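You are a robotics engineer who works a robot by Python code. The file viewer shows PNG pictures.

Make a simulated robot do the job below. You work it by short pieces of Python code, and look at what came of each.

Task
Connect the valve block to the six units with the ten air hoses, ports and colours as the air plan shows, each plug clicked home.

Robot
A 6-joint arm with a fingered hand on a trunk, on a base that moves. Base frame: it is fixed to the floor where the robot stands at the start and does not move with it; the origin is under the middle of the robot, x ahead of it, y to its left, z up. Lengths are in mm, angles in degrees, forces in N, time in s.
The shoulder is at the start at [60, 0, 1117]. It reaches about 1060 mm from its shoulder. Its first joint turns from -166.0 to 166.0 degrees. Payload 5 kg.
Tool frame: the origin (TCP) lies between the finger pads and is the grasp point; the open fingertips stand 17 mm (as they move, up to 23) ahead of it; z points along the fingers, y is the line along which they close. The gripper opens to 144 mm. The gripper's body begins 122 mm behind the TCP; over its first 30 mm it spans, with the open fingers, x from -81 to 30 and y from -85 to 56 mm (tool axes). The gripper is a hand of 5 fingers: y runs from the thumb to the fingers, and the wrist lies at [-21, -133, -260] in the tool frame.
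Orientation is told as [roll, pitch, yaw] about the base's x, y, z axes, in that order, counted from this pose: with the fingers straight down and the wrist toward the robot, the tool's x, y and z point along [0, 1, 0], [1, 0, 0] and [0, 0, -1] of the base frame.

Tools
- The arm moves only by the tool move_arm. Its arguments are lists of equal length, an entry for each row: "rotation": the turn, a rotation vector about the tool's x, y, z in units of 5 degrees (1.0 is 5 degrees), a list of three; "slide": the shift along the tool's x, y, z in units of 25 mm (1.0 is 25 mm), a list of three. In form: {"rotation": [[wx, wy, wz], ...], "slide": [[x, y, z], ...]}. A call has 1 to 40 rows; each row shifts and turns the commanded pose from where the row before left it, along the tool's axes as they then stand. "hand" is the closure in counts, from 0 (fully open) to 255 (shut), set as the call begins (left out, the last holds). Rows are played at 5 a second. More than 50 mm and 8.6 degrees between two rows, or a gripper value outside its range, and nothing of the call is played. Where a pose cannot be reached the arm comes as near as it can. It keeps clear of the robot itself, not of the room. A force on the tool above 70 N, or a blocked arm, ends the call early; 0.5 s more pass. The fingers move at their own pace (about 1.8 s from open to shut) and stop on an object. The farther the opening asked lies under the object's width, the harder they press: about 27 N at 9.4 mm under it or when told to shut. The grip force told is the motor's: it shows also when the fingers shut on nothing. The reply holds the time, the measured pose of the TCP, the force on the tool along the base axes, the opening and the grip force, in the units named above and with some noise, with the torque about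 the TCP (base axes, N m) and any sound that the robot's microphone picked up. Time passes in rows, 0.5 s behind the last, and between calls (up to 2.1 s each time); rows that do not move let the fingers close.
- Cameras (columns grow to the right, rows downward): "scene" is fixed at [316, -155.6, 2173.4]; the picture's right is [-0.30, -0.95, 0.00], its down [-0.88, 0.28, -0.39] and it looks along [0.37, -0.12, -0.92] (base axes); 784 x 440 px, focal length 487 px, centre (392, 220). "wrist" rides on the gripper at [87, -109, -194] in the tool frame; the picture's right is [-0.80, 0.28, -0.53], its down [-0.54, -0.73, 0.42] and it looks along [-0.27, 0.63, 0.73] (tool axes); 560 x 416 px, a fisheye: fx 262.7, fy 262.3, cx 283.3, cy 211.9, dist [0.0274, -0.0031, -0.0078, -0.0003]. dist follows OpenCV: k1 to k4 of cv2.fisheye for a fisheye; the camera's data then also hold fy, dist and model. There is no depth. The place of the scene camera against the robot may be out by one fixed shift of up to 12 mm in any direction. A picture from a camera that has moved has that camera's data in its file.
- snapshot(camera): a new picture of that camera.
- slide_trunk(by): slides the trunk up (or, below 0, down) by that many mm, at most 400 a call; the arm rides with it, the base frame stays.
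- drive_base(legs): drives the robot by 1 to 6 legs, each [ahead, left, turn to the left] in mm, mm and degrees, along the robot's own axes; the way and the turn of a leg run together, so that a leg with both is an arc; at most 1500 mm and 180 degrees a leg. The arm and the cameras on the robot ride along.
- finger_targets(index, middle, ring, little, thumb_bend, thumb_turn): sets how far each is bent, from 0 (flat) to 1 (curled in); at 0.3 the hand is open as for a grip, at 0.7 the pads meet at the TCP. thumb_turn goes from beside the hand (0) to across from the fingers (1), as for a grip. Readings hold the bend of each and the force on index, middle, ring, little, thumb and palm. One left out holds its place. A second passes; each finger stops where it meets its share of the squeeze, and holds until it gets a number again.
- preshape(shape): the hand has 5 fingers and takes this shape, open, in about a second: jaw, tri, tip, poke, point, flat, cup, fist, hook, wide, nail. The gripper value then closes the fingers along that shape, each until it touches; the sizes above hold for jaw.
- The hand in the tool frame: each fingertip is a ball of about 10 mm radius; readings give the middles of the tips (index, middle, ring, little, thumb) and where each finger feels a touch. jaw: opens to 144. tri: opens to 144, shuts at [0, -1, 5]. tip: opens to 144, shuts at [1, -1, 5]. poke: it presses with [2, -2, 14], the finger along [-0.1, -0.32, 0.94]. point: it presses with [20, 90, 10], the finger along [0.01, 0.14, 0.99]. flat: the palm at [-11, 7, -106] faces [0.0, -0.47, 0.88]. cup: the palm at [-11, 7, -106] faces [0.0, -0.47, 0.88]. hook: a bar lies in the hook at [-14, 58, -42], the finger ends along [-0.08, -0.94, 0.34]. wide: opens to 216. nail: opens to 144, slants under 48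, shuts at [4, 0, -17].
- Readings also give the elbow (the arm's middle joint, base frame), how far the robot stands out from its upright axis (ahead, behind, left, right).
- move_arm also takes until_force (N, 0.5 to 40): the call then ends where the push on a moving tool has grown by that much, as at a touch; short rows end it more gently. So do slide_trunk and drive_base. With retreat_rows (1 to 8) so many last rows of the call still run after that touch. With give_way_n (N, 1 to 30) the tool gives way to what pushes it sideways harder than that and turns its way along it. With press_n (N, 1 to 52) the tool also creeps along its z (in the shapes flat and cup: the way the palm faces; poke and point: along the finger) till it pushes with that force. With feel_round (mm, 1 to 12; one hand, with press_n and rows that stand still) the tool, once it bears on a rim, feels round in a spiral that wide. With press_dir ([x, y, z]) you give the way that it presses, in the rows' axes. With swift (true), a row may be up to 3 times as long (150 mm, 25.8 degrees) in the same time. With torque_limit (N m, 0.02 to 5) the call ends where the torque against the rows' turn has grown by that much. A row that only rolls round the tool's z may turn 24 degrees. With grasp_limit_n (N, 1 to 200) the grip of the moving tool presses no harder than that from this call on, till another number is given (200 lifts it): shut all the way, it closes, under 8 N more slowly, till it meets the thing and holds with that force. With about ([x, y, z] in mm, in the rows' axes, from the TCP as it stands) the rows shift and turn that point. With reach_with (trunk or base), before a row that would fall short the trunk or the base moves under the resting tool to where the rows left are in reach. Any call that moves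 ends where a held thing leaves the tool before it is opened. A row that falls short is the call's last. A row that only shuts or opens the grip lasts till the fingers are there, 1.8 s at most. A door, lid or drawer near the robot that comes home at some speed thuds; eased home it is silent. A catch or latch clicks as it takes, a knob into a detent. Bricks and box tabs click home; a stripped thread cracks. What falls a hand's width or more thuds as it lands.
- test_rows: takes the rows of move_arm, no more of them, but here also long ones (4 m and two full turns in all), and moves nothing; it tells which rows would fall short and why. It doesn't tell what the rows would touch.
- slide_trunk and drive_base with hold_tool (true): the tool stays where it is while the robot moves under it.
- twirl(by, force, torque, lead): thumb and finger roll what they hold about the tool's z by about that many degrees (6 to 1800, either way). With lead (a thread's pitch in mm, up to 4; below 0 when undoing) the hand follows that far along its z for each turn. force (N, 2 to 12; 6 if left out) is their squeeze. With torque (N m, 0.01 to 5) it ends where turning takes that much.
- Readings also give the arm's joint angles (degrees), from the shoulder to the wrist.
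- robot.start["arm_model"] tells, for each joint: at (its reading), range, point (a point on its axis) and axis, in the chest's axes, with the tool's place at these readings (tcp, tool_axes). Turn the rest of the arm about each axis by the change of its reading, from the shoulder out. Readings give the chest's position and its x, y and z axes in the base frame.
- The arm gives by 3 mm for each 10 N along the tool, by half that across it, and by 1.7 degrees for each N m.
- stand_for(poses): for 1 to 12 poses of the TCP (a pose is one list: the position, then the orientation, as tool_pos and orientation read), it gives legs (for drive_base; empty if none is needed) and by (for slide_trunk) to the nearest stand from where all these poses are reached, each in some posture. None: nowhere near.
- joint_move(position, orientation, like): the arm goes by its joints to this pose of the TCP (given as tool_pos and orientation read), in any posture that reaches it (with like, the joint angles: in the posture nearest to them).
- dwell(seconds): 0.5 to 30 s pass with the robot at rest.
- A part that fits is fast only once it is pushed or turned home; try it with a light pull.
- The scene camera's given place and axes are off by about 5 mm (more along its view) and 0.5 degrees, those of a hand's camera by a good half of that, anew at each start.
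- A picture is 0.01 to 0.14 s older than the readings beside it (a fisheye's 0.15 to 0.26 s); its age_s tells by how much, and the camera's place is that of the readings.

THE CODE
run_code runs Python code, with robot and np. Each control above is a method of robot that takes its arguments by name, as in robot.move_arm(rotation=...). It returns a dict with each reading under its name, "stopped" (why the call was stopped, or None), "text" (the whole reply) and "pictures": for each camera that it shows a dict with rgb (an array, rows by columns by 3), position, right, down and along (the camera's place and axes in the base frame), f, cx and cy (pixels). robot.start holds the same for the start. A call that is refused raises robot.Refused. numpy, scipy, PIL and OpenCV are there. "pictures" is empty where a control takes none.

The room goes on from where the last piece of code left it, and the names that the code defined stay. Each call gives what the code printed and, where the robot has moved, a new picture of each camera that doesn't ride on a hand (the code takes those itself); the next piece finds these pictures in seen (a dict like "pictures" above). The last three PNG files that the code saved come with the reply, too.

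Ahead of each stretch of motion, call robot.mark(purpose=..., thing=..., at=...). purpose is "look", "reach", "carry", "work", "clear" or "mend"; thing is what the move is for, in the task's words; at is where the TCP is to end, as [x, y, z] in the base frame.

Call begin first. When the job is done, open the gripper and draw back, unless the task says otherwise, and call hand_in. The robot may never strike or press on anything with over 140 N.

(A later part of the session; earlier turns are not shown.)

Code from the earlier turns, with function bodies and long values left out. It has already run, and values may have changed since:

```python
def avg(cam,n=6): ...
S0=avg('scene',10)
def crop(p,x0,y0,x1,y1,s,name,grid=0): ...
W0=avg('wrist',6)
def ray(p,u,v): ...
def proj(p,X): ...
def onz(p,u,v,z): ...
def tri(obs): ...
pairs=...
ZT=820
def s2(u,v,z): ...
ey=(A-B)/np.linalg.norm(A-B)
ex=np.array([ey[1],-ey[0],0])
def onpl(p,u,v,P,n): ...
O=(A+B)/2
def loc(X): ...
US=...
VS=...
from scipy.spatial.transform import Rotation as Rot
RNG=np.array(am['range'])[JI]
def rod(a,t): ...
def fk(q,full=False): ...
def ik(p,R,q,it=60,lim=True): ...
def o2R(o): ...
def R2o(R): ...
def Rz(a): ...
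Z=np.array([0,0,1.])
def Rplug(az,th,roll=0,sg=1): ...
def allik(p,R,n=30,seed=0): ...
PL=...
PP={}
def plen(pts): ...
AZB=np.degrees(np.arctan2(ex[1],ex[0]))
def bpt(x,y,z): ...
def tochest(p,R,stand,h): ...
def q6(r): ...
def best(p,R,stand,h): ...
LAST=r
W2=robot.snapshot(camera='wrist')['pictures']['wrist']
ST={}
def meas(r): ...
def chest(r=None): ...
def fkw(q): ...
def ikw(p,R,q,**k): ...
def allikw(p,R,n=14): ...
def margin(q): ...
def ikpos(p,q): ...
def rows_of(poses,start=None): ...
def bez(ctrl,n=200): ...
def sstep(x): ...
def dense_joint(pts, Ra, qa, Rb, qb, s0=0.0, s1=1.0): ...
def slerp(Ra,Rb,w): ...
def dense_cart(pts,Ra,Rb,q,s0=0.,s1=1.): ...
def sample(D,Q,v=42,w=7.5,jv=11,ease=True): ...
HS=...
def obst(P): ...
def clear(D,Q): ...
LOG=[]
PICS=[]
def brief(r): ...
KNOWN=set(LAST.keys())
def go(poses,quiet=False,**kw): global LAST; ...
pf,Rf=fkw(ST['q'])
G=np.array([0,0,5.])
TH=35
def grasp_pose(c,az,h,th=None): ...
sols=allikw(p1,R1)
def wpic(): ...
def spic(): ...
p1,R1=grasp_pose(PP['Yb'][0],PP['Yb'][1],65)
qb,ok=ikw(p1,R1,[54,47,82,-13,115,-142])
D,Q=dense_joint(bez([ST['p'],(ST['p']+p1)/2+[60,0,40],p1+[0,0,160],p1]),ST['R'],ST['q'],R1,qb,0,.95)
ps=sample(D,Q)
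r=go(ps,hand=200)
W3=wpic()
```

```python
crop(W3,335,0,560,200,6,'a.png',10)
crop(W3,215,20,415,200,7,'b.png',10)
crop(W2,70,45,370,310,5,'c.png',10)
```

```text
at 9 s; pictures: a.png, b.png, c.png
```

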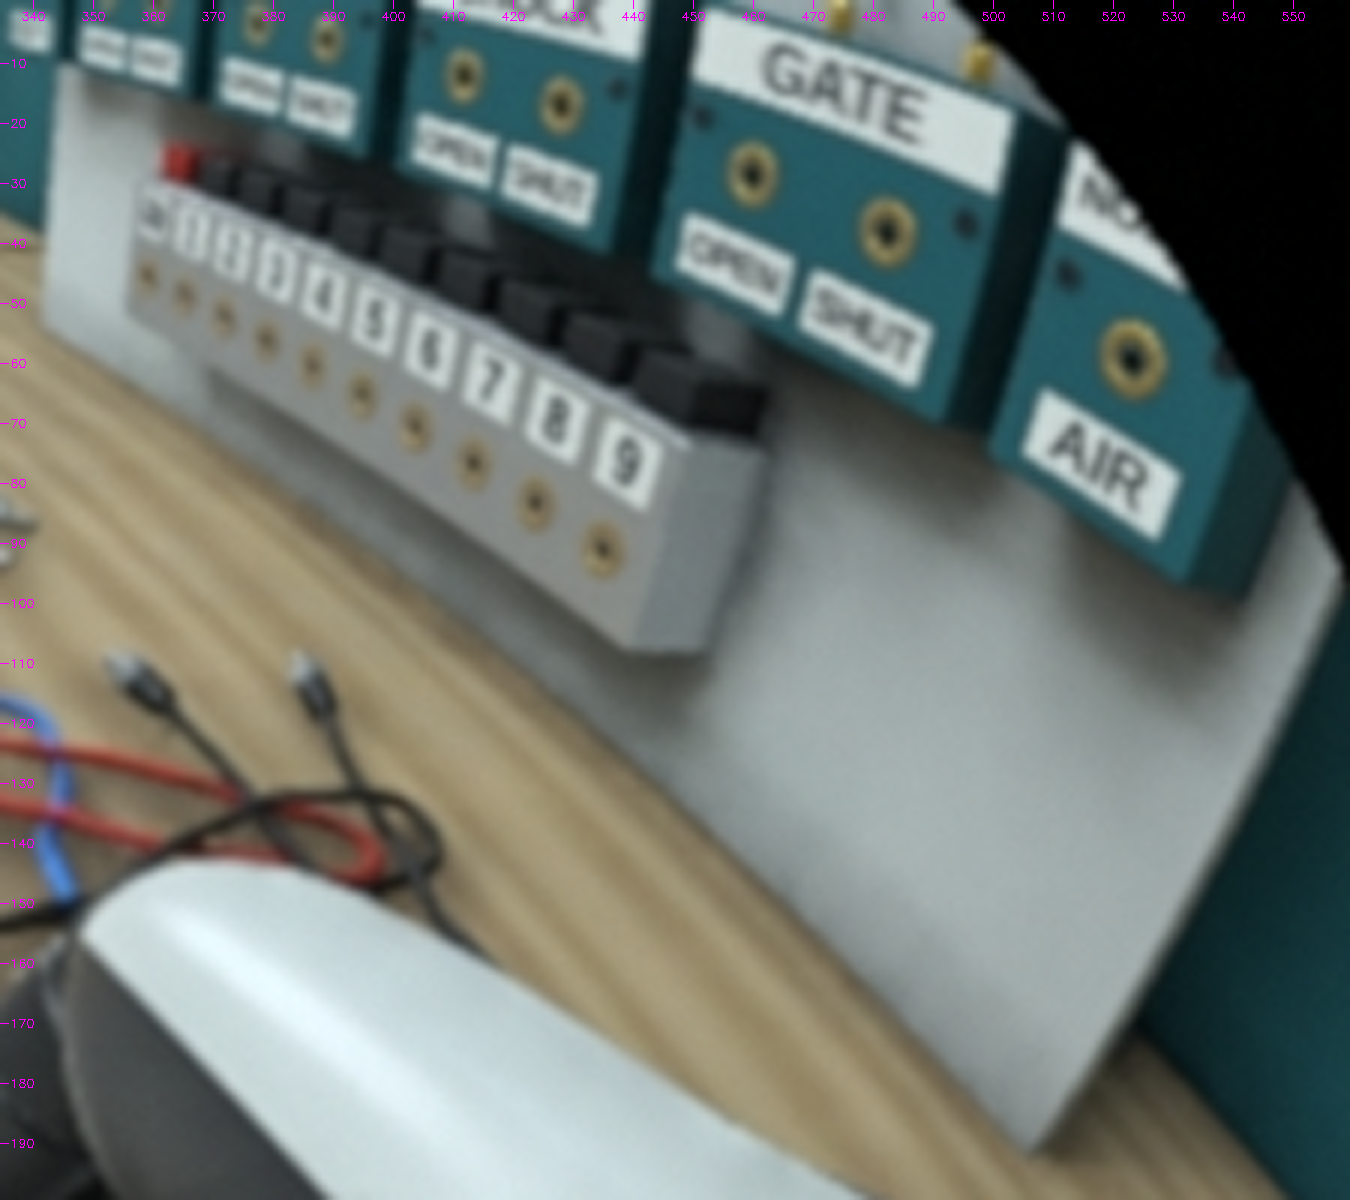

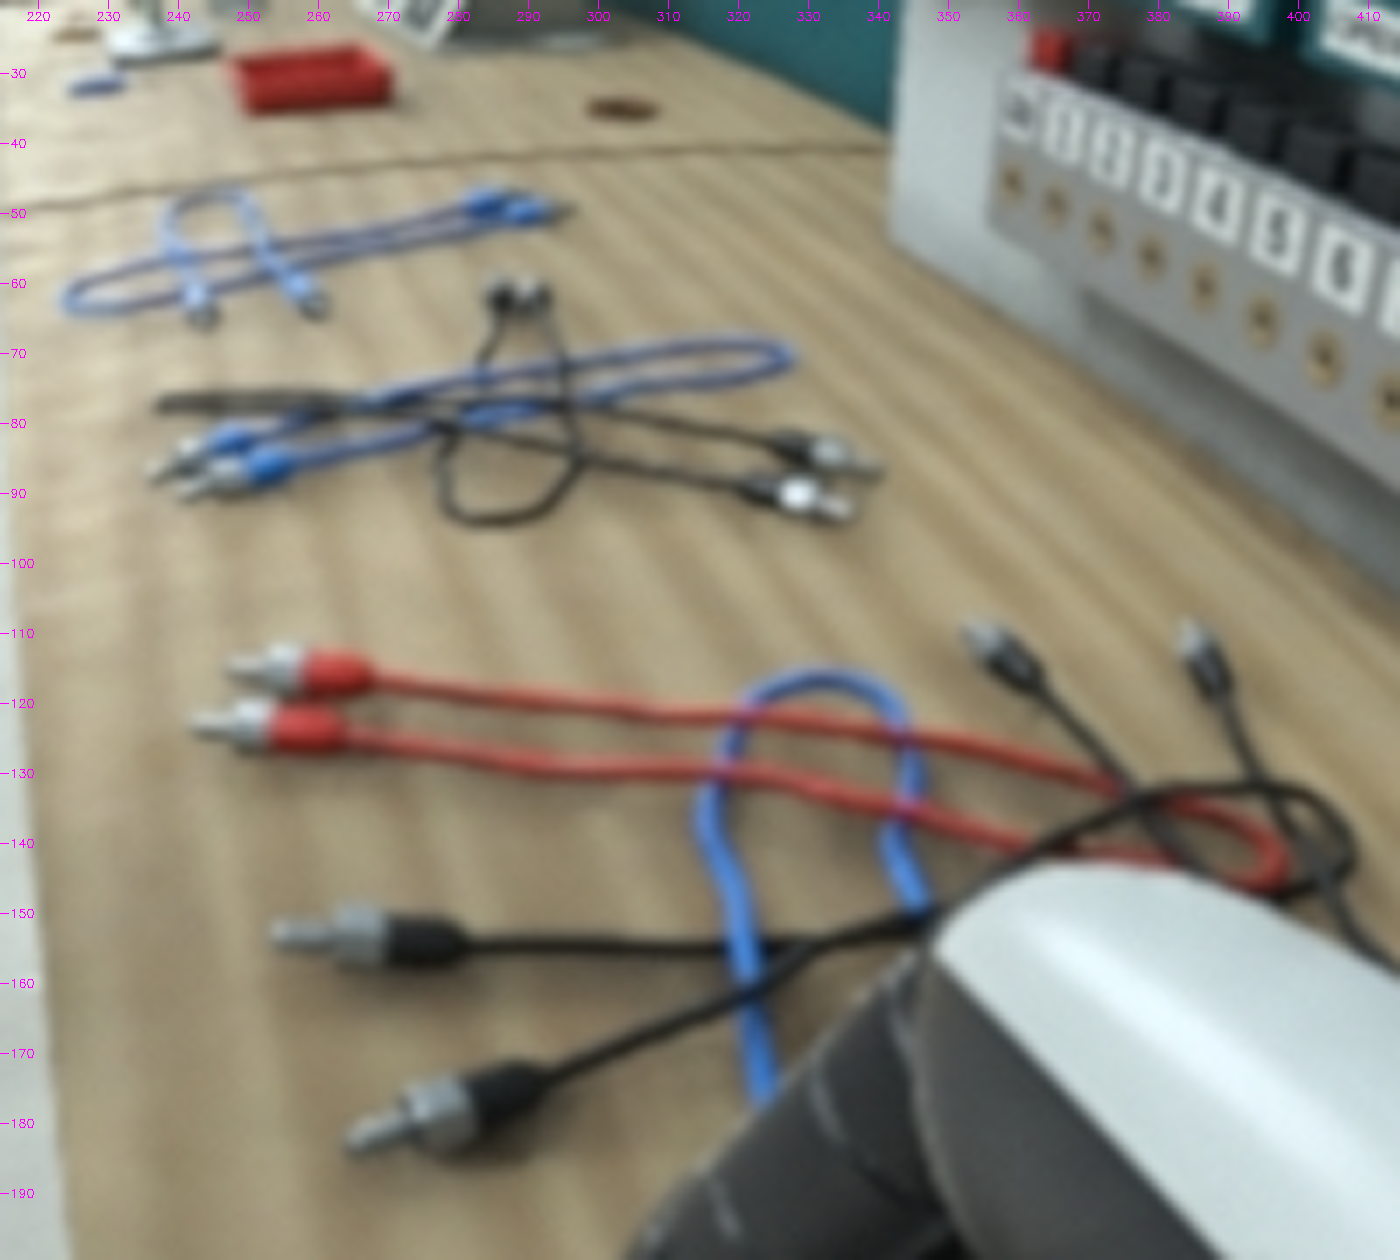

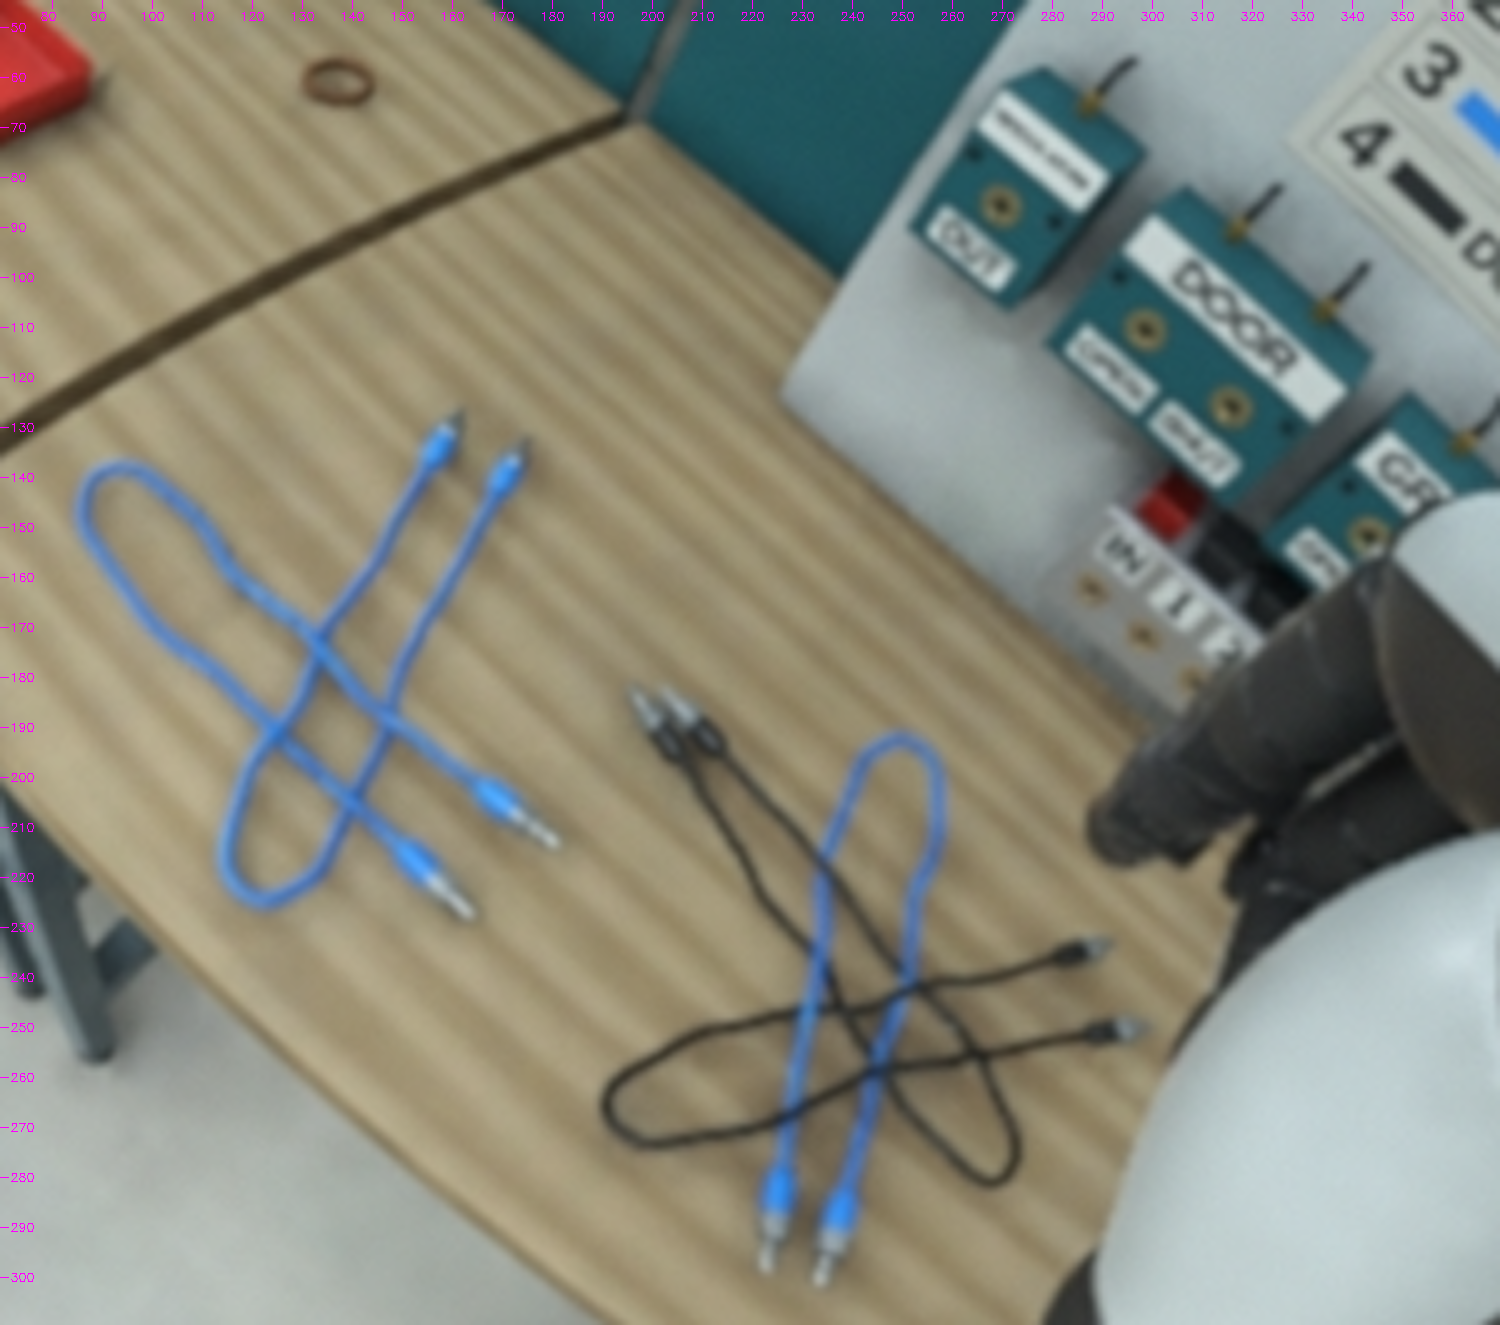

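```python
from scipy.optimize import least_squares
def cv(x0,y0,s,d): return {k:(x0+X/s-.5,y0+Y/s-.5) for k,(X,Y) in d.items()}
OBS=[]
oS=dict(US); oS.update({'L%s'%k:v for k,v in VS.items()}); oS.update(bl=(246,216.3),br=(521.3,177.7))
oS.update({k:v[0] for k,v in pairs.items() if k in('ring','cross1','cross2','cross3','cross4')})
oS.update(cv(420,215,9,dict(jRa=(182,1040),jRb=(306,1072),jC2a=(683,973),jC2b=(880,930)))); oS.update(cv(160,210,3,dict(jYa=(1229,314),jYb=(1273,333))))
oS.update(cv(270,240,9,dict(jB1a=(855,952),jB1b=(946,902))))
oS.update({'t'+k:PL[k][0] for k in('A1a','A1b','B1a','B1b','Ra','Rb','C2a','C2b')})
o0={k:v[1] for k,v in pairs.items() if k in('ring','cross1','cross2','cross3','cross4')}
o0.update(cv(330,280,7,dict(jB1a=(165,331),jB1b=(208,337),jRa=(428,495),jRb=(459,547),jC2a=(577,605),jC2b=(631,640))))
o2=cv(70,45,5,dict(REG=(1001,205),DO=(1145,329),DS=(1230,407),GrO=(1369,535),LIN=(1091,588),L1=(1142,635),bl=(778,395),ring=(338,82),cross1=(322,640),cross3=(390,713),cross2=(276,733),cross4=(355,797),tA1a=(560,845),tA1b=(473,917),tB1a=(765,1273),tB1b=(820,1285),jB1a=(775,1213),jB1b=(836,1233)))
o3=cv(335,0,6,dict(NOZ=(1132,358),GaS=(887,231),GaO=(752,174),CS=(561,104),CO=(464,75),GrS=(327,39),GrO=(258,21),L9=(602,549),L8=(535,502),L7=(474,462),L6=(414,426),L5=(362,395),L4=(312,366),L3=(267,339),L2=(225,316),L1=(185,295),LIN=(148,276),br=(1030,1152),bl=(43,323)))
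o3.update(cv(215,20,7,dict(jRa=(303,672),jRb=(272,727),jC2a=(388,939),jC2b=(473,1103),tRa=(226,668),tRb=(190,721),tC2a=(270,934),tC2b=(345,1145),ring=(622,110),jB1a=(210,446),jB1b=(248,470))))
o3.update(jYb=(286.3,280.8),jYa=(294.5,254))
OBS=[(W0,o0),(W2,o2),(W3,o3)]
UN=list(US); LN=['LIN']+['L%d'%i for i in range(1,10)]
def corr(p,c,e=None):
    M=np.array([p['right'],p['down'],p['along']]).T; M=Rot.from_matrix(M).as_matrix(); pos=np.array(p['position'],float)
    if e is not None: pos=pos+e[:3]; M=Rot.from_rotvec(np.radians(e[3:])).as_matrix()@M
    pos=pos+M@c[:3]; M=M@Rot.from_rotvec(np.radians(c[3:])).as_matrix()
    q=dict(p); q.update(position=pos,right=M[:,0],down=M[:,1],along=M[:,2]); return q
EXTRA=[]   # (socket name, xyz, sigma) from contacts
CAL={}
def bundle(verbose=True):
    tn=sorted({k for o in [oS]+[o for _,o in OBS] for k in o if k not in UN+LN+['bl','br']})
    x0=np.r_[np.zeros(12),O[0]-50*ex[0],O[1]-50*ex[1],AZB,820,1070,913,0,0,42,[366,237,79,-81,-241,-367],60,428,-428,50,np.zeros(6*len(OBS)),np.concatenate([s2(*oS[k],827)[:2] for k in tn])]
    def model(x):
        b=x[12:31]; e_x=np.array([np.cos(np.radians(b[2])),np.sin(np.radians(b[2])),0]); e_y=np.cross(Z,e_x); o=np.array([b[0],b[1],0]); P={}
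        ys=[b[9]]+[b[10+i]+s*b[15]/2 for i in range(4) for s in(1,-1)]+[b[14]]
        for k,y in zip(UN,ys): P[k]=o+e_y*y+Z*b[4]
        for i,k in enumerate(LN): P[k]=o+e_x*b[6]+e_y*(b[7]+(4.5-i)*b[8])+Z*b[5]
        P['bl']=o+e_x*b[18]+e_y*b[16]+Z*b[3]; P['br']=o+e_x*b[18]+e_y*b[17]+Z*b[3]
        T=x[31+6*len(OBS):].reshape(-1,2)
        for k,t in zip(tn,T): P[k]=np.r_[t,b[3]+(7.5 if k[0] in'jt' else 5)]
        return P
    def res(x,rep=False):
        P=model(x); out=[x[:3]/8,x[3:6]/.5,x[6:9]/2.5,x[9:12]/.35,[x[19]/.1]]
        for i,(p,o) in enumerate([(S0,oS)]+OBS):
            if i==0: c=corr(p,x[:6])
            else: e=x[31+6*(i-1):37+6*(i-1)]; c=corr(p,x[6:12],e); out+=[e[:3]/1.,e[3:]/.12]
            ks=list(o); d=proj(c,np.array([P[k] for k in ks]))-np.array([o[k] for k in ks])
            sg=np.array([.3 if k in UN+LN else .6 for k in ks])[:,None]
            out.append((d/sg).ravel())
            if rep: print(i,'rms',np.sqrt((d**2).mean()).round(2),{k:v.round(1).tolist() for k,v in zip(ks,d) if np.abs(v).max()>1})
        for k,X,s in EXTRA: out.append((P[k]-X)/s)
        return np.concatenate(out)
    s=least_squares(res,x0,loss='soft_l1',f_scale=2); x=s.x
    sd=np.sqrt(np.diag(np.linalg.pinv(s.jac.T@s.jac)))
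    if verbose:
        res(x,True); print('scene',x[:6],sd[:6]); print('wrist',x[6:12],sd[6:12]); print('board',x[12:31]); print('sd',sd[12:31])
    CAL.update(cs=x[:6],cw=x[6:12],b=x[12:31],P=model(x),e=x[31:31+6*len(OBS)].reshape(-1,6))
bundle()
print(CAL['e']); print({k:v.round(1) for k,v in CAL['P'].items() if k in('jYa','jYb','NOZ','L5')})
```

```text
0 rms 0.29 {'cross1': [0.1, -1.1]}
1 rms 0.41 {}
2 rms 0.22 {}
3 rms 0.32 {'tC2a': [0.1, 1.2]}
scene [-8.21 -7.67 -0.87  0.28 -0.24 -0.12] [4.33 4.87 3.8  0.21 0.16 0.17]
wrist [ 1.31  0.88  1.76  0.26  0.1  -0.01] [2.03 2.41 2.22 0.11 0.17 0.15]
board [ 911.65 -318.26   -8.68  822.37 1070.79  915.24    0.43   -0.     42.11  365.45  235.42   75.52  -85.37 -245.64 -371.07   59.98  429.16 -431.01   51.75]
sd [2.19 1.78 0.2  2.5  2.68 2.72 0.6  0.1  0.13 1.1  0.78 0.64 0.7  0.84 1.09 0.44 1.83 1.58 1.69]
[[ 0.13 -0.02 -0.08  0.01 -0.01  0.03]
 [ 0.01 -0.24  0.59 -0.01 -0.08  0.02]
 [-0.27  0.18 -0.56 -0.06  0.05 -0.  ]]
{'NOZ': array([ 855.7, -685.1, 1070.8]), 'L5': array([ 908.9, -339.1,  915.2]), 'jYa': array([ 455.4, -703.8,  829.9]), 'jYb': array([ 431.3, -734.2,  829.9])}
at 9 s; pictures: none, as the robot has not moved
```

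```python
def setboard():
    global ex,ey,O,ZT,AZB,SC
    b=CAL['b']; AZB=b[2]; ex=np.array([np.cos(np.radians(AZB)),np.sin(np.radians(AZB)),0]); ey=np.cross(Z,ex); ZT=b[3]; O=np.array([b[0],b[1],0])+ex*50+Z*ZT; SC=corr(S0,CAL['cs'])
setboard()
def s2(u,v,z): return onz(SC,u,v,z)
def wc(w): return corr(w,CAL['cw'])
c3=corr(W3,CAL['cw'],CAL['e'][2])
t=onz(c3,263.2,276.2,ZT+7.5); j=onz(c3,286.3,280.8,ZT+7.5); print(t,j,np.linalg.norm(t-j),np.degrees(np.arctan2(*(t-j)[[1,0]])))
ts,bs=s2(*PL['Yb'][0],ZT+7.5),s2(*PL['Yb'][1],ZT+7.5); print(ts,bs,np.degrees(np.arctan2(*(ts-bs)[[1,0]])))
print('dia',np.linalg.norm(j-c3['position'])*10.7/262.5)
az=141; d=np.array([np.cos(np.radians(az)),np.sin(np.radians(az)),0]); c=CAL['P']['jYb']-8*d
def line(p,R,v=30,n=None):
    L=np.linalg.norm(p-ST['p']); n=n or max(1,int(np.ceil(L/v)))
    return [(ST['p']+(p-ST['p'])*(i+1)/n,slerp(ST['R'],R,(i+1)/n)) for i in range(n)]
pg,Rg=grasp_pose(c,az,10); print(pg,ST['p'])
pa,_=grasp_pose(c,az,35)
r=go([((ST['p']+pa)/2,slerp(ST['R'],Rg,.5)),(pa,Rg),(pg+[0,0,8],Rg),(pg,Rg)])
W4=wpic(); crop(W4,200,190,360,350,6,'b.png',10)
r=go(line(pg-[0,0,15],Rg,v=1.5),until_force=2.5)
print(r['text'])
W5=wpic(); crop(W5,200,190,360,350,6,'c.png',10)
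```

```text
[ 409.01 -718.31  829.87] [ 431.63 -734.09  829.87] 27.58432649085008 145.10476008915188
[ 409.31 -717.3   829.87] [ 449.97 -748.99  829.87] 142.05974971239175
dia 12.478080305908682
[ 439.77 -741.05  846.47] [ 419.11 -749.16  899.1 ]
t 10.5 stop None p [438.7, -743.5, 845.0] F [-0.6, 0.4, -0.4] w 30.7 0.2 q [56, 54, 78, -10, 111, -141] tr 1117.2 {"joints allow a turn about the tool's z of": [240.0, -20.0]}
   meas-cmd [-1.07 -2.45 -1.47] [ 0.17  0.37 -0.1 ]
t 12.5 stop stopped in row 7: the force on the tool changed by as much as was asked; the commanded pose now lies on the row's line, as far along as the tool got p [438.0, -742.7, 838.9] F [-0.9, -0.1, 1.5] w 31.5 0.0 q [56, 55, 78, -10, 110, -141] tr 1117.2 {'touch': [None, None, None, None, [-8.3, -29.3, 16.1]], "joints allow a turn about the tool's z of": [240.0, -20.0], 'stopped in row 7': "the force on the tool changed by as much as was asked; the commanded pose now lies on the row's line, as far along as the tool got"}
   meas-cmd [-1.77 -1.65  7.43] [-0.09  0.2   0.1 ]
clock: 12.5
tool_pos: [438.0, -742.7, 838.9]
orientation: [35.1, 0.2, 51.1]
force: [-0.9, -0.1, 1.5]
wrist_torque: [0.0, -0.01, 0.02]
grip_width: 31.5
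gripper_force: 0.0
shape: tip
bend: [0.61, 0.93, 0.95, 0.96, 0.61, 1.0]
finger forces: [0.0, 0.0, 0.1, 0.1, 0.6, 0.1]
fingertips: [[1.3, 25.5, 5.9], [-12.4, -5.1, -66.5], [-35.0, -10.5, -77.9], [-52.1, -11.8, -86.4], [0.9, -27.1, 4.3]]
touch: [-, -, -, -, [-8.3, -29.3, 16.1]]
joint angles: [56.1, 54.9, 0.0, 77.7, -9.9, 110.4, -141.1]
elbow: [300.5, -675.8, 1287.8]
joints allow a turn about the tool's z of: [240.0, -20.0]
trunk travel left (down, up): [-526.0, 64.0]
robot x, y, heading: [72.4, -417.4, -0.3]
stands out: [502.0, 319.0, 319.0, 601.0]
chest position: [69.2, -416.5, 1117.2]
chest axes: [[1.0, -0.0042, -0.0007], [0.0042, 1.0, 0.0011], [0.0007, -0.0011, 1.0]]
stopped in row 7: the force on the tool changed by as much as was asked; the commanded pose now lies on the row's line, as far along as the tool got
at 12 s; pictures: scene, b.png, c.png
```

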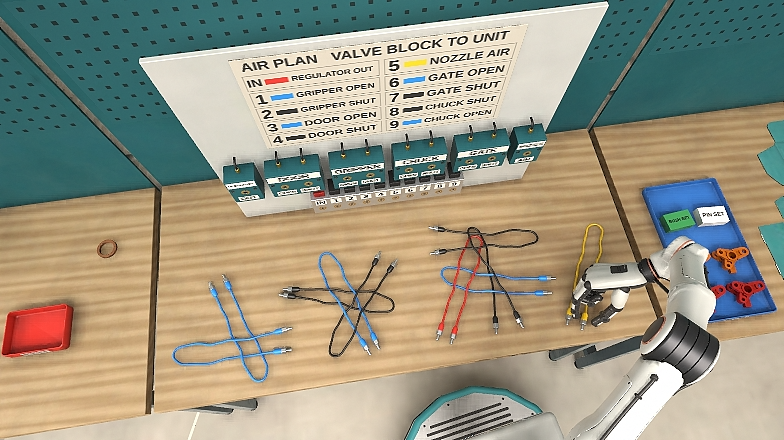

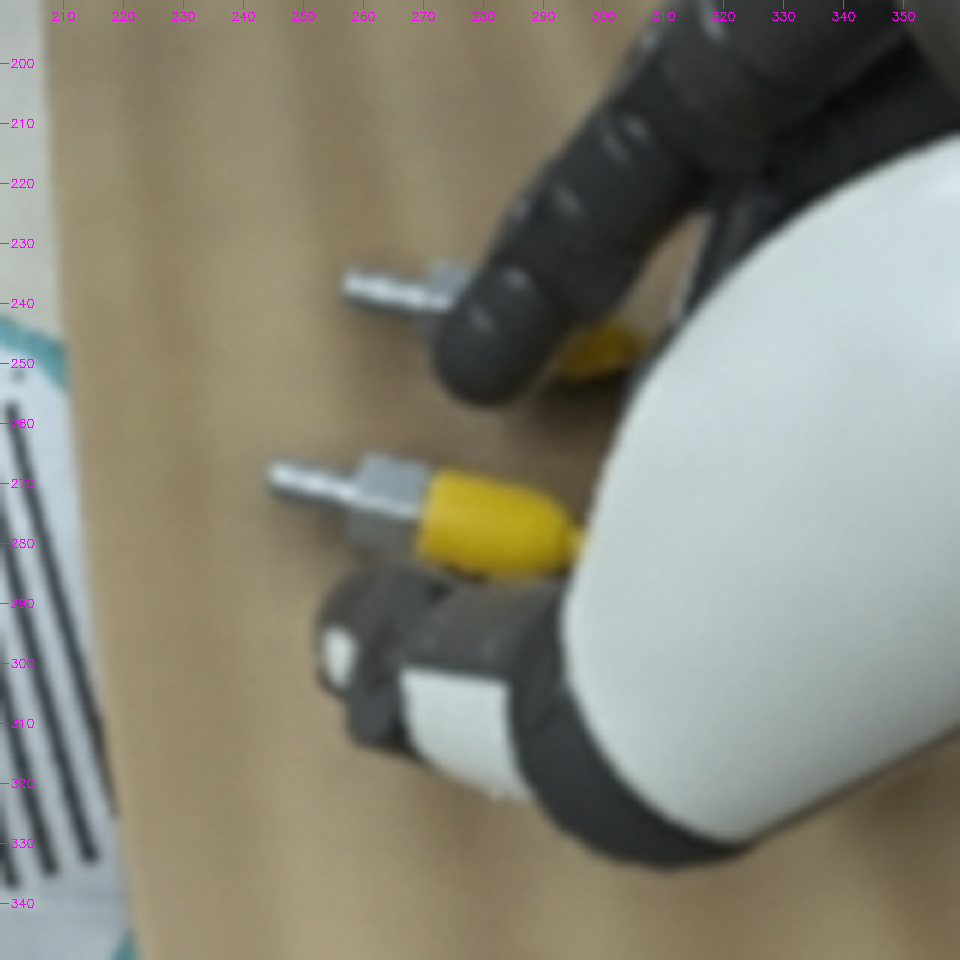

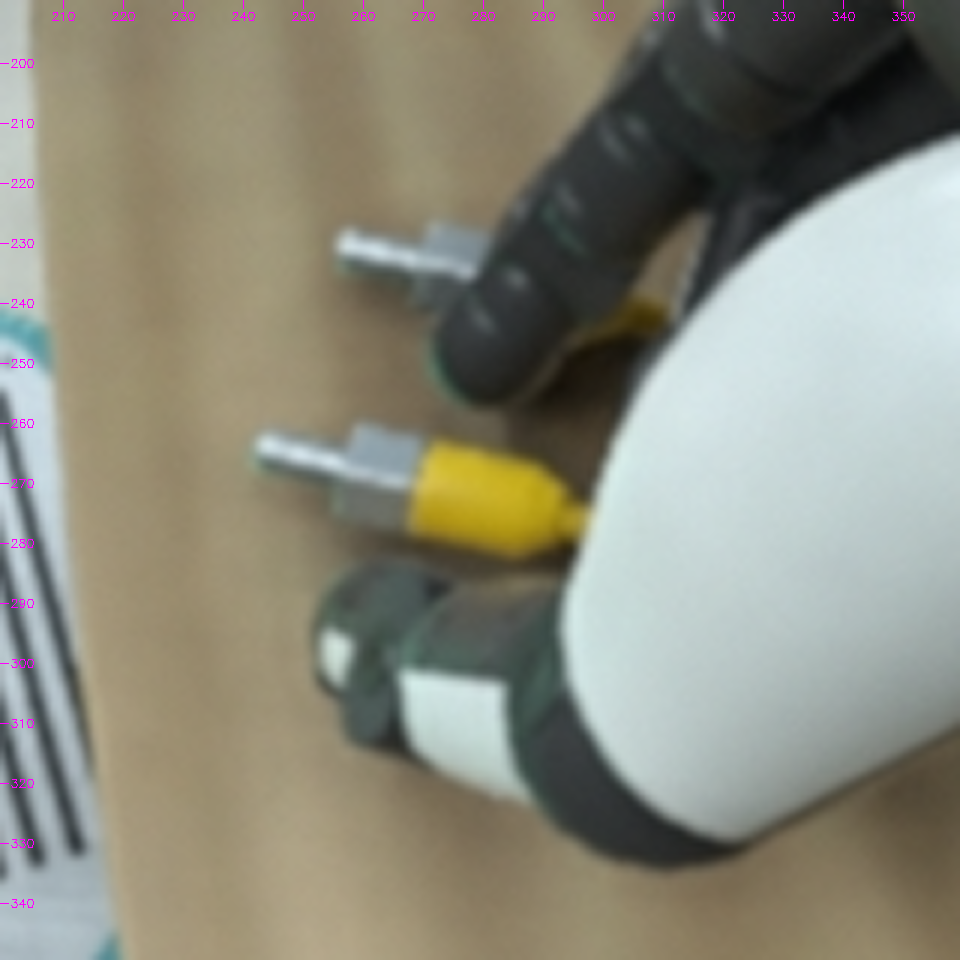

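```python
def relcam(w,pose=None):
    p,R=pose or meas(w['r']); M=np.array([w['right'],w['down'],w['along']]).T
    return R.T@(np.array(w['position'])-p),R.T@M
for w in PICS: print(*relcam(w)[0].round(1),relcam(w)[1].T.round(4).tolist())
W0['r']=robot.start
print(relcam(W0))
for w,(t,j) in [(W4,((244,268.3),(270.3,274.3))),(W5,((241.8,263.8),(269.3,269.8)))]:
    c=wc(w); p,R=meas(w['r'])
    for zt in (820,823,826):
        T=onz(c,*t,zt+7.5);J=onz(c,*j,zt+7.5); print(zt,T,J,np.linalg.norm(T-J).round(1),np.degrees(np.arctan2(*(T-J)[[1,0]])).round(1),R.T@(J-p))
    print(proj(c,np.array(w['r']['fingertips'])[[0,4]]@R.T+p))
```

```text
88.2 -108.6 -193.7 [[-0.7962, 0.2845, -0.5339], [-0.5431, -0.725, 0.4235], [-0.2666, 0.6272, 0.7319]]
90.2 -108.0 -192.8 [[-0.7941, 0.2855, -0.5366], [-0.5452, -0.7247, 0.4214], [-0.2685, 0.6273, 0.731]]
88.1 -108.2 -192.0 [[-0.7964, 0.281, -0.5355], [-0.5422, -0.7243, 0.426], [-0.2681, 0.6297, 0.7291]]
(array([  88.81, -110.26, -196.7 ]), array([[-0.8 , -0.54, -0.27],
       [ 0.28, -0.72,  0.63],
       [-0.53,  0.42,  0.73]]))
820 [ 409.79 -718.53  827.5 ] [ 431.37 -734.63  827.5 ] 26.9 143.3 [-0.94  2.3  20.8 ]
823 [ 409.68 -720.29  830.5 ] [ 430.98 -736.18  830.5 ] 26.6 143.3 [ 0.25  0.84 17.96]
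826 [ 409.57 -722.06  833.5 ] [ 430.59 -737.73  833.5 ] 26.2 143.3 [ 1.44 -0.62 15.13]
[[283.66 249.02]
 [268.78 297.85]]
820 [ 409.53 -717.15  827.5 ] [ 431.69 -733.39  827.5 ] 27.5 143.8 [ 2.25  3.32 15.5 ]
823 [ 409.42 -718.99  830.5 ] [ 431.27 -735.01  830.5 ] 27.1 143.8 [ 3.41  1.79 12.66]
826 [ 409.31 -720.83  833.5 ] [ 430.86 -736.62  833.5 ] 26.7 143.8 [4.57 0.27 9.81]
[[282.25 248.21]
 [266.14 296.91]]
at 12 s; pictures: none, as the robot has not moved
```

```python
az=143.5; d=np.array([np.cos(np.radians(az)),np.sin(np.radians(az)),0])
Rg=Rplug(az,TH,3); c=np.array([431.4,-735.0,0])-7*d
pg=np.array([c[0],c[1],0])-Rg@np.array([0,-.6,5]); pg[2]=838.9-1.2
print(pg-ST['p'])
r=go([(pg,Rg)]*4,hand=255); print(r['fingertips'],r['finger forces'])
W6=wpic(); crop(W6,210,210,330,330,7,'a.png',10)
robot.mark(purpose='carry',thing='yellow hose plug',at=(CAL['P']['NOZ']-20*ex).round().tolist())
r=go([(pg+Z*h,Rg) for h in (6,18,35,50)]); print(r['fingertips'],r['finger forces'])
W7=wpic(); crop(W7,210,210,330,330,7,'b.png',10)
```

```text
[ 1.82  2.48 -1.2 ]
t 13.7 stop None p [441.2, -740.7, 837.9] F [0.6, 1.9, 2.0] w 5.7 5.2 q [54, 54, 78, -11, 109, -140] tr 1117.2 {'mean force': [0.77, 0.87, 4.06], 'touch': [[-3.0, 8.4, 12.0], None, None, None, [-3.1, -9.4, 8.0]], "joints allow a turn about the tool's z of": [240.0, -20.0]}
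   meas-cmd [ 1.38 -0.48  0.2 ] [ 0.54 -0.28 -0.4 ]
[[2.3, 12.9, 7.6], [-12.4, -5.1, -66.5], [-35.0, -10.5, -77.9], [-52.1, -11.8, -86.4], [0.0, -17.9, 3.5]] [3.4, 0.0, 0.0, 0.0, 1.5, 0.0]
t 15.0 stop stopped in row 4: the held thing left the tool; the commanded pose is now the measured one p [440.0, -739.2, 858.8] F [0.1, -0.2, 0.7] w 0.0 6.6 q [54, 52, 79, -12, 111, -140] tr 1117.2 {"joints allow a turn about the tool's z of": [240.0, -20.0], 'stopped in row 4': 'the held thing left the tool; the commanded pose is now the measured one'}
   meas-cmd [  0.18   1.02 -28.9 ] [ 0.4 -0.3 -0.4]
[[1.3, 6.9, 6.1], [-12.4, -5.1, -66.5], [-35.0, -10.5, -77.9], [-51.3, -11.1, -87.7], [1.1, -11.0, 4.3]] [0.0, 0.0, 0.0, 0.0, 0.0, 0.0]
at 15 s; pictures: scene, a.png, b.png
```

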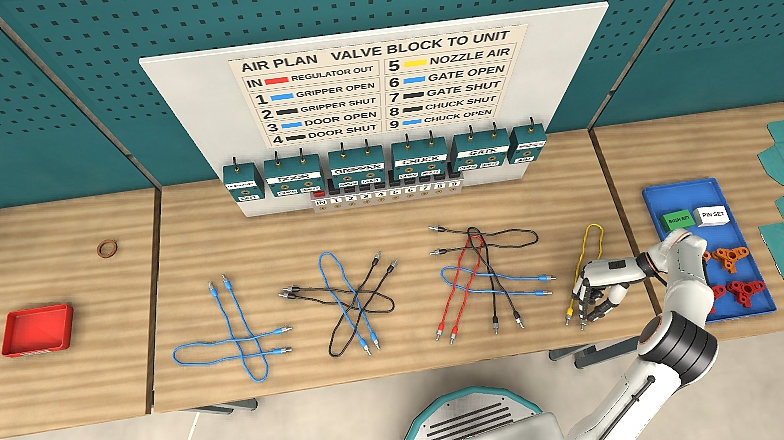

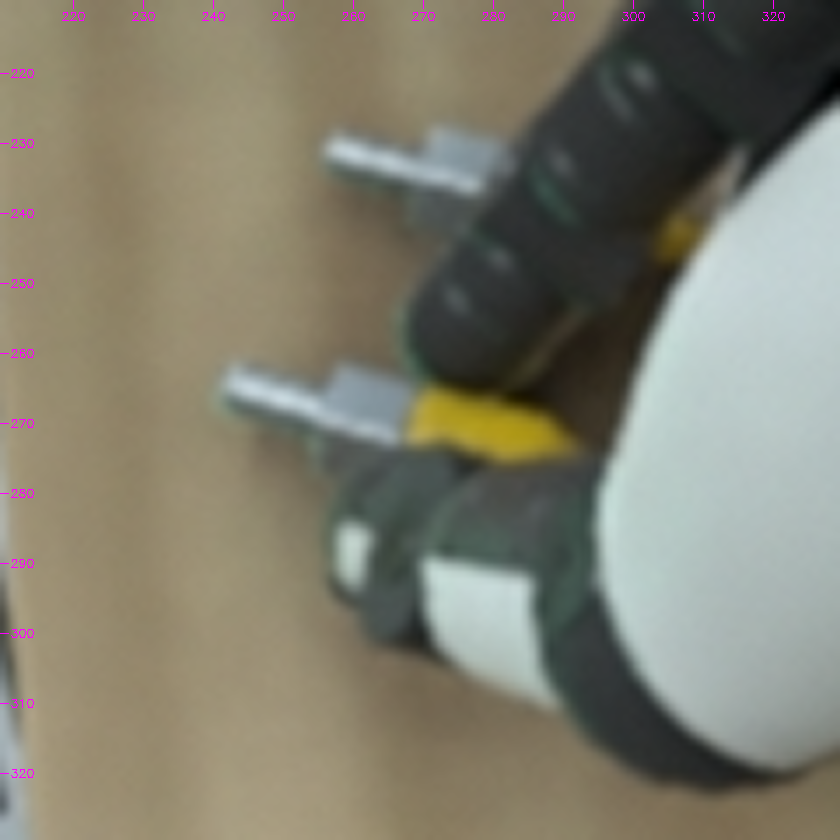

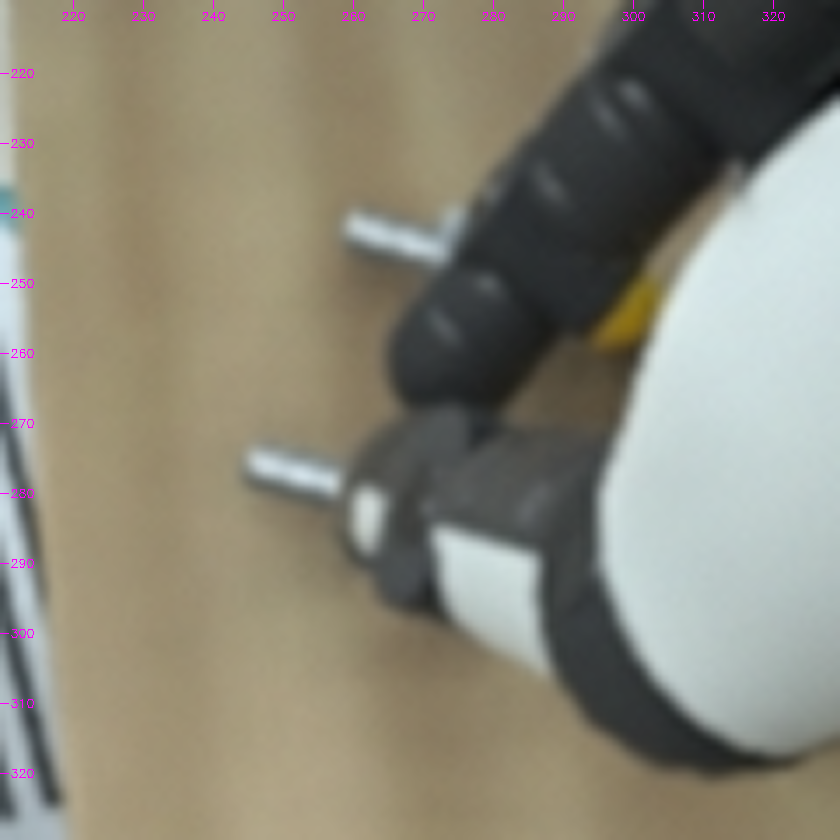

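```python
robot.mark(purpose='mend',thing='yellow hose plug',at=[438,-740,830])
r=robot.preshape(shape='nail'); LAST=r; brief(r); print(r['fingertips'],r['bend'])
r=go([(ST['p'],ST['R'])],hand=208); print(r['fingertips'],r['bend'])
W8=wpic(); crop(W8,210,190,350,330,7,'a.png',10)
crop(spic(),560,250,660,340,10,'b.png',10)
```

```text
t 15.9 stop None p [440.0, -739.3, 858.8] F [-0.3, 0.9, -0.2] w 131.7 0.0 q [54, 52, 79, -12, 111, -140] tr 1117.2 {}
[[0.4, 74.5, 6.3], [-12.4, -5.1, -66.5], [-34.2, -9.9, -78.7], [-51.3, -11.1, -87.7], [1.4, -76.8, 4.0]] [0.33, 0.93, 0.95, 0.96, 0.33, 0.98]
t 18.9 stop None p [440.1, -739.3, 858.8] F [0.3, -0.3, -0.2] w 27.6 0.1 q [54, 52, 79, -12, 111, -140] tr 1117.2 {'mean force': [-0.03, -0.06, -0.09], "joints allow a turn about the tool's z of": [240.0, -20.0]}
   meas-cmd [ 0.1 -0.1  0. ] [0. 0. 0.]
[[2.7, 24.4, -16.0], [-11.7, -6.1, -67.5], [-34.2, -9.9, -78.7], [-51.3, -11.1, -87.7], [3.8, -25.3, -18.4]] [0.72, 0.93, 0.95, 0.96, 0.48, 1.0]
at 19 s; pictures: scene, a.png, b.png
```

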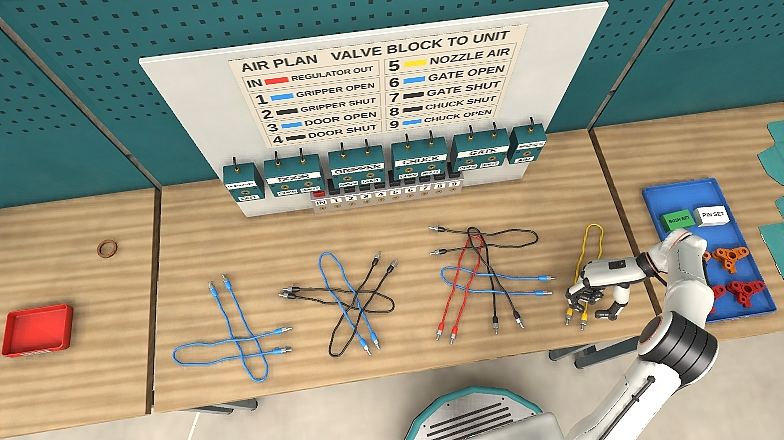

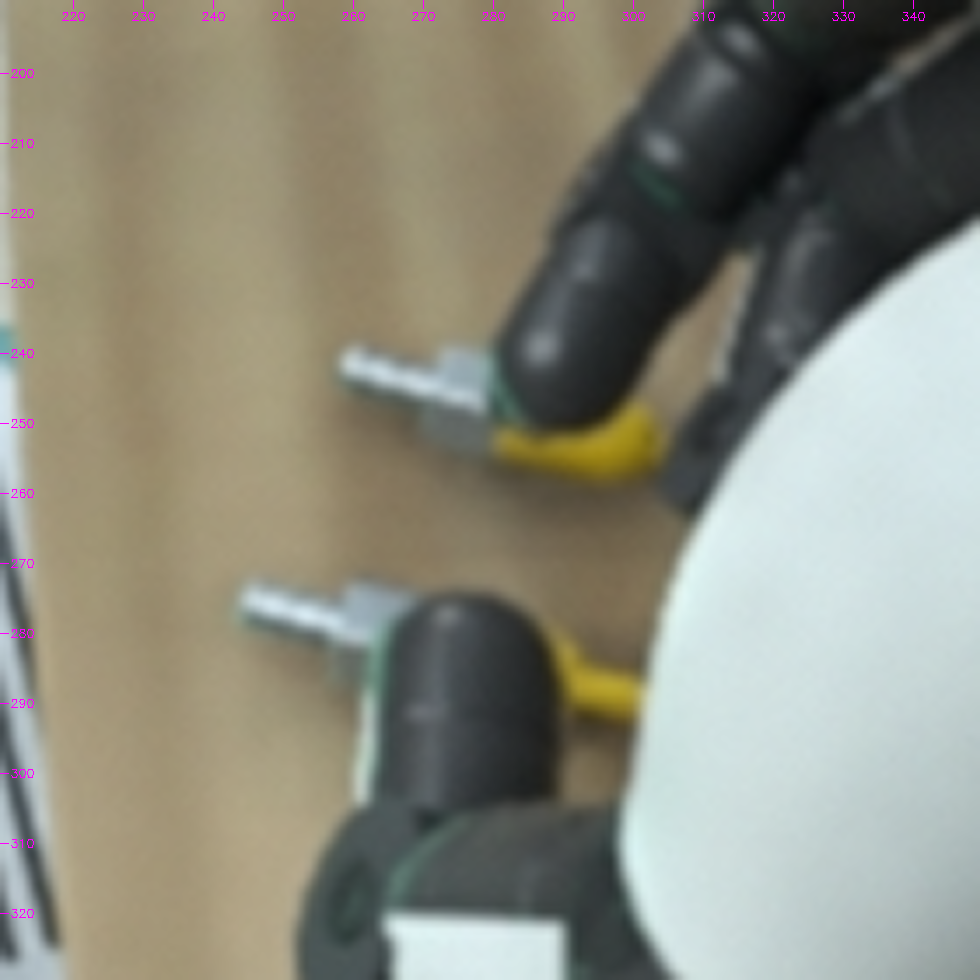

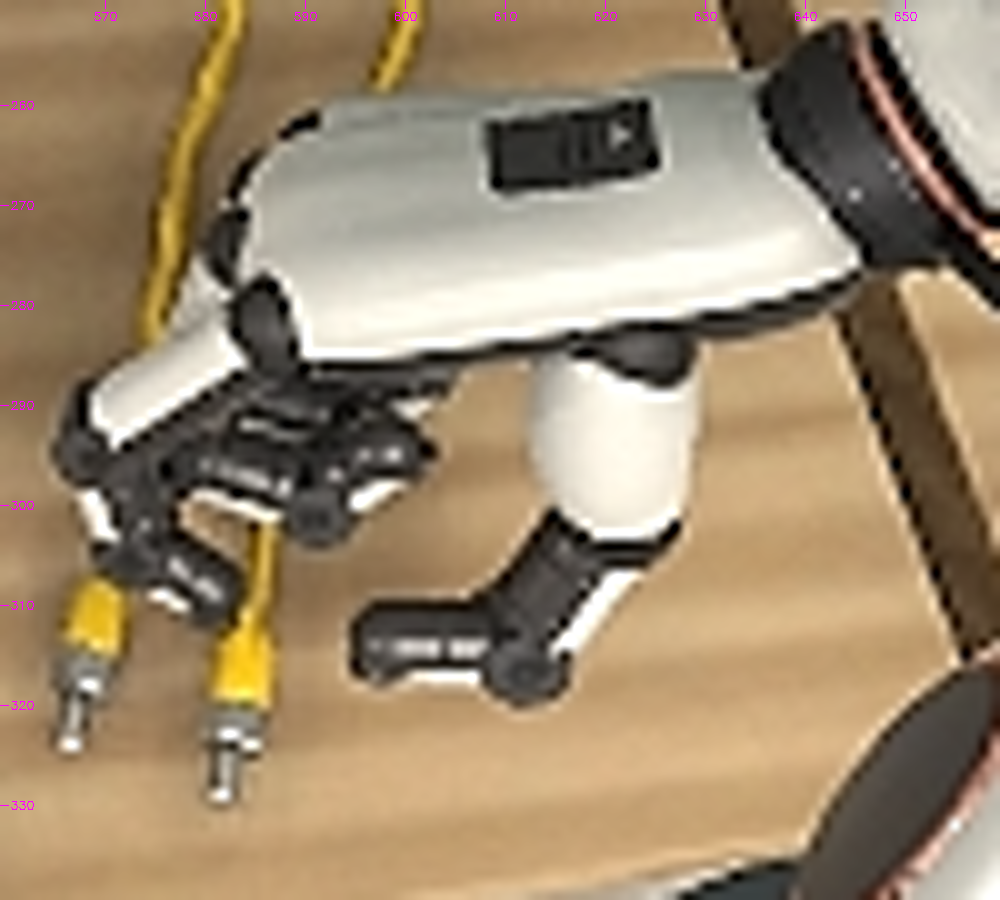

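```python
c=wc(W8); print(onz(c,243.3,274.7,829.5))
S=spic(); print(s2(581.3,329.8,829.5),s2(583.3,320,829.5))
G=np.array([3.3,-.4,-17.2])
Rg=Rplug(az,TH,0); c=np.array([431.4,-735.0,0])-7*d
def gp(h): return np.array([c[0],c[1],821+h])-Rg@G
print(gp(22)-ST['p'])
r=go([(gp(38),slerp(ST['R'],Rg,.6)),(gp(26),Rg),(gp(20),Rg)])
r=go(line(gp(5),Rg,v=1.5),until_force=3)
print(r['fingertips'],r['finger forces'], (ST['p']+ST['R']@G))
W9=wpic(); crop(W9,210,190,350,330,7,'a.png',10)
```

```text
[ 408.53 -717.87  829.5 ]
[ 408.76 -716.56  829.5 ] [ 431.49 -733.86  829.5 ]
[ -8.49   4.62 -31.78]
t 20.0 stop None p [433.2, -733.6, 827.5] F [0.1, -1.0, 3.4] w 27.3 0.0 q [56, 55, 79, -10, 109, -143] tr 1117.3 {'touch': [[-2.8, 36.1, -11.7], None, None, None, None], "joints allow a turn about the tool's z of": [250.0, -20.0]}
   meas-cmd [1.69 0.98 2.48] [-0.02 -0.36 -0.  ]
t 21.0 stop stopped in row 3: the force on the tool changed by as much as was asked; the commanded pose now lies on the row's line, as far along as the tool got p [433.6, -733.3, 828.0] F [-1.0, -0.1, 3.0] w 26.1 0.0 q [56, 55, 79, -10, 109, -143] tr 1117.1 {'touch': [[-3.5, 35.1, -11.0], None, None, None, None], "joints allow a turn about the tool's z of": [250.0, -20.0], 'stopped in row 3': "the force on the tool changed by as much as was asked; the commanded pose now lies on the row's line, as far along as the tool got"}
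   meas-cmd [ 2.09  1.28 17.98] [ 0.24 -0.68 -0.2 ]
[[2.6, 22.6, -15.8], [-11.7, -6.1, -67.5], [-34.2, -9.9, -78.7], [-51.3, -11.1, -87.7], [3.8, -25.3, -18.4]] [2.4, 0.0, 0.1, 0.0, 0.1, 0.0] [ 438.91 -737.97  844.03]
at 21 s; pictures: scene, a.png
```

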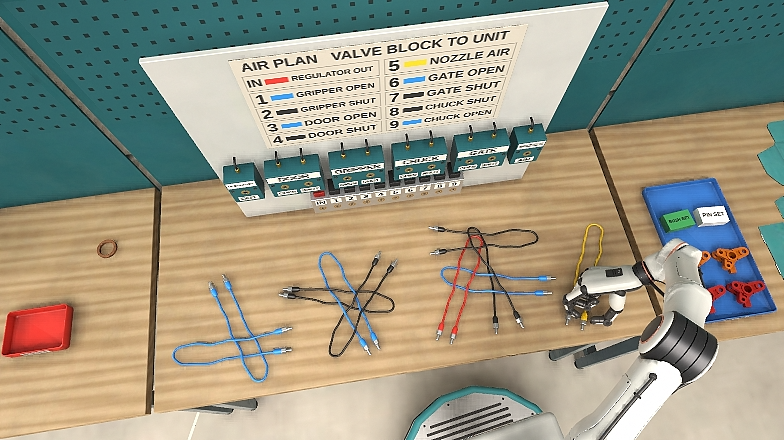

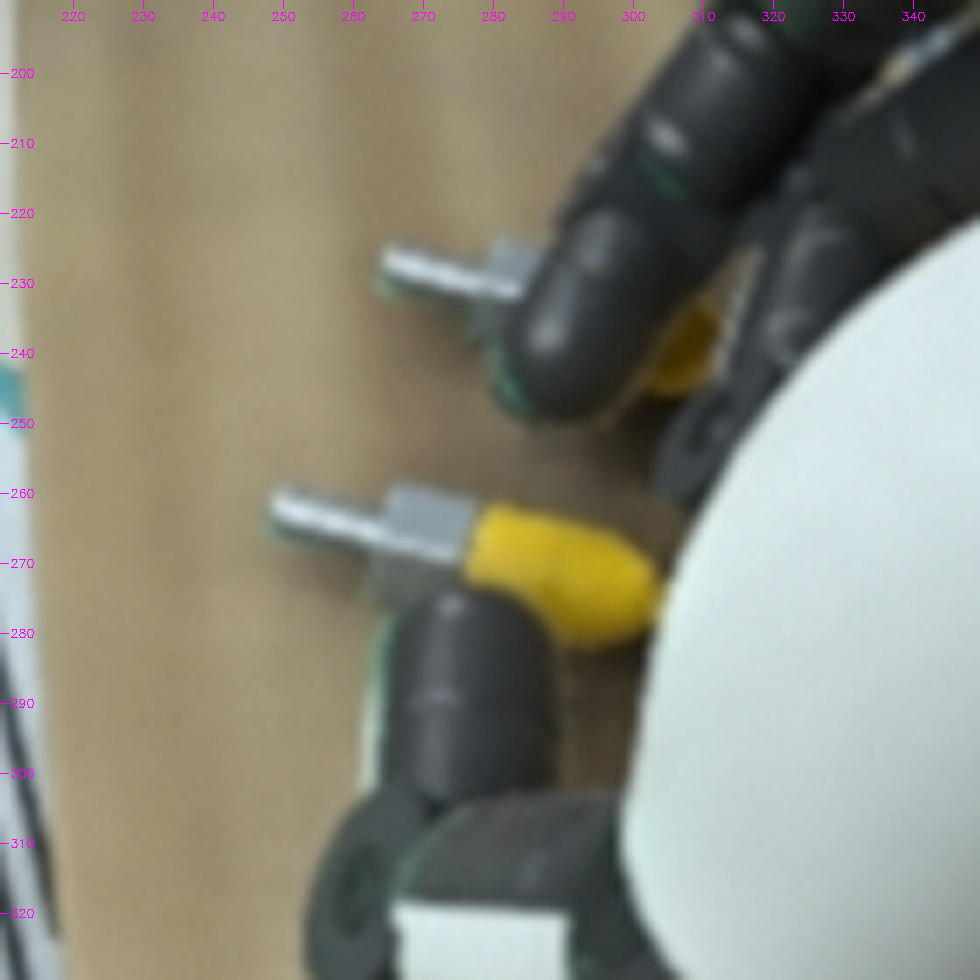

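```python
S=spic(); print(proj(SC,wc(W9)['position']))
crop(S,550,220,740,370,7,'b.png',10)
```

```text
[662.58 301.03]
at 21 s; pictures: b.png
```

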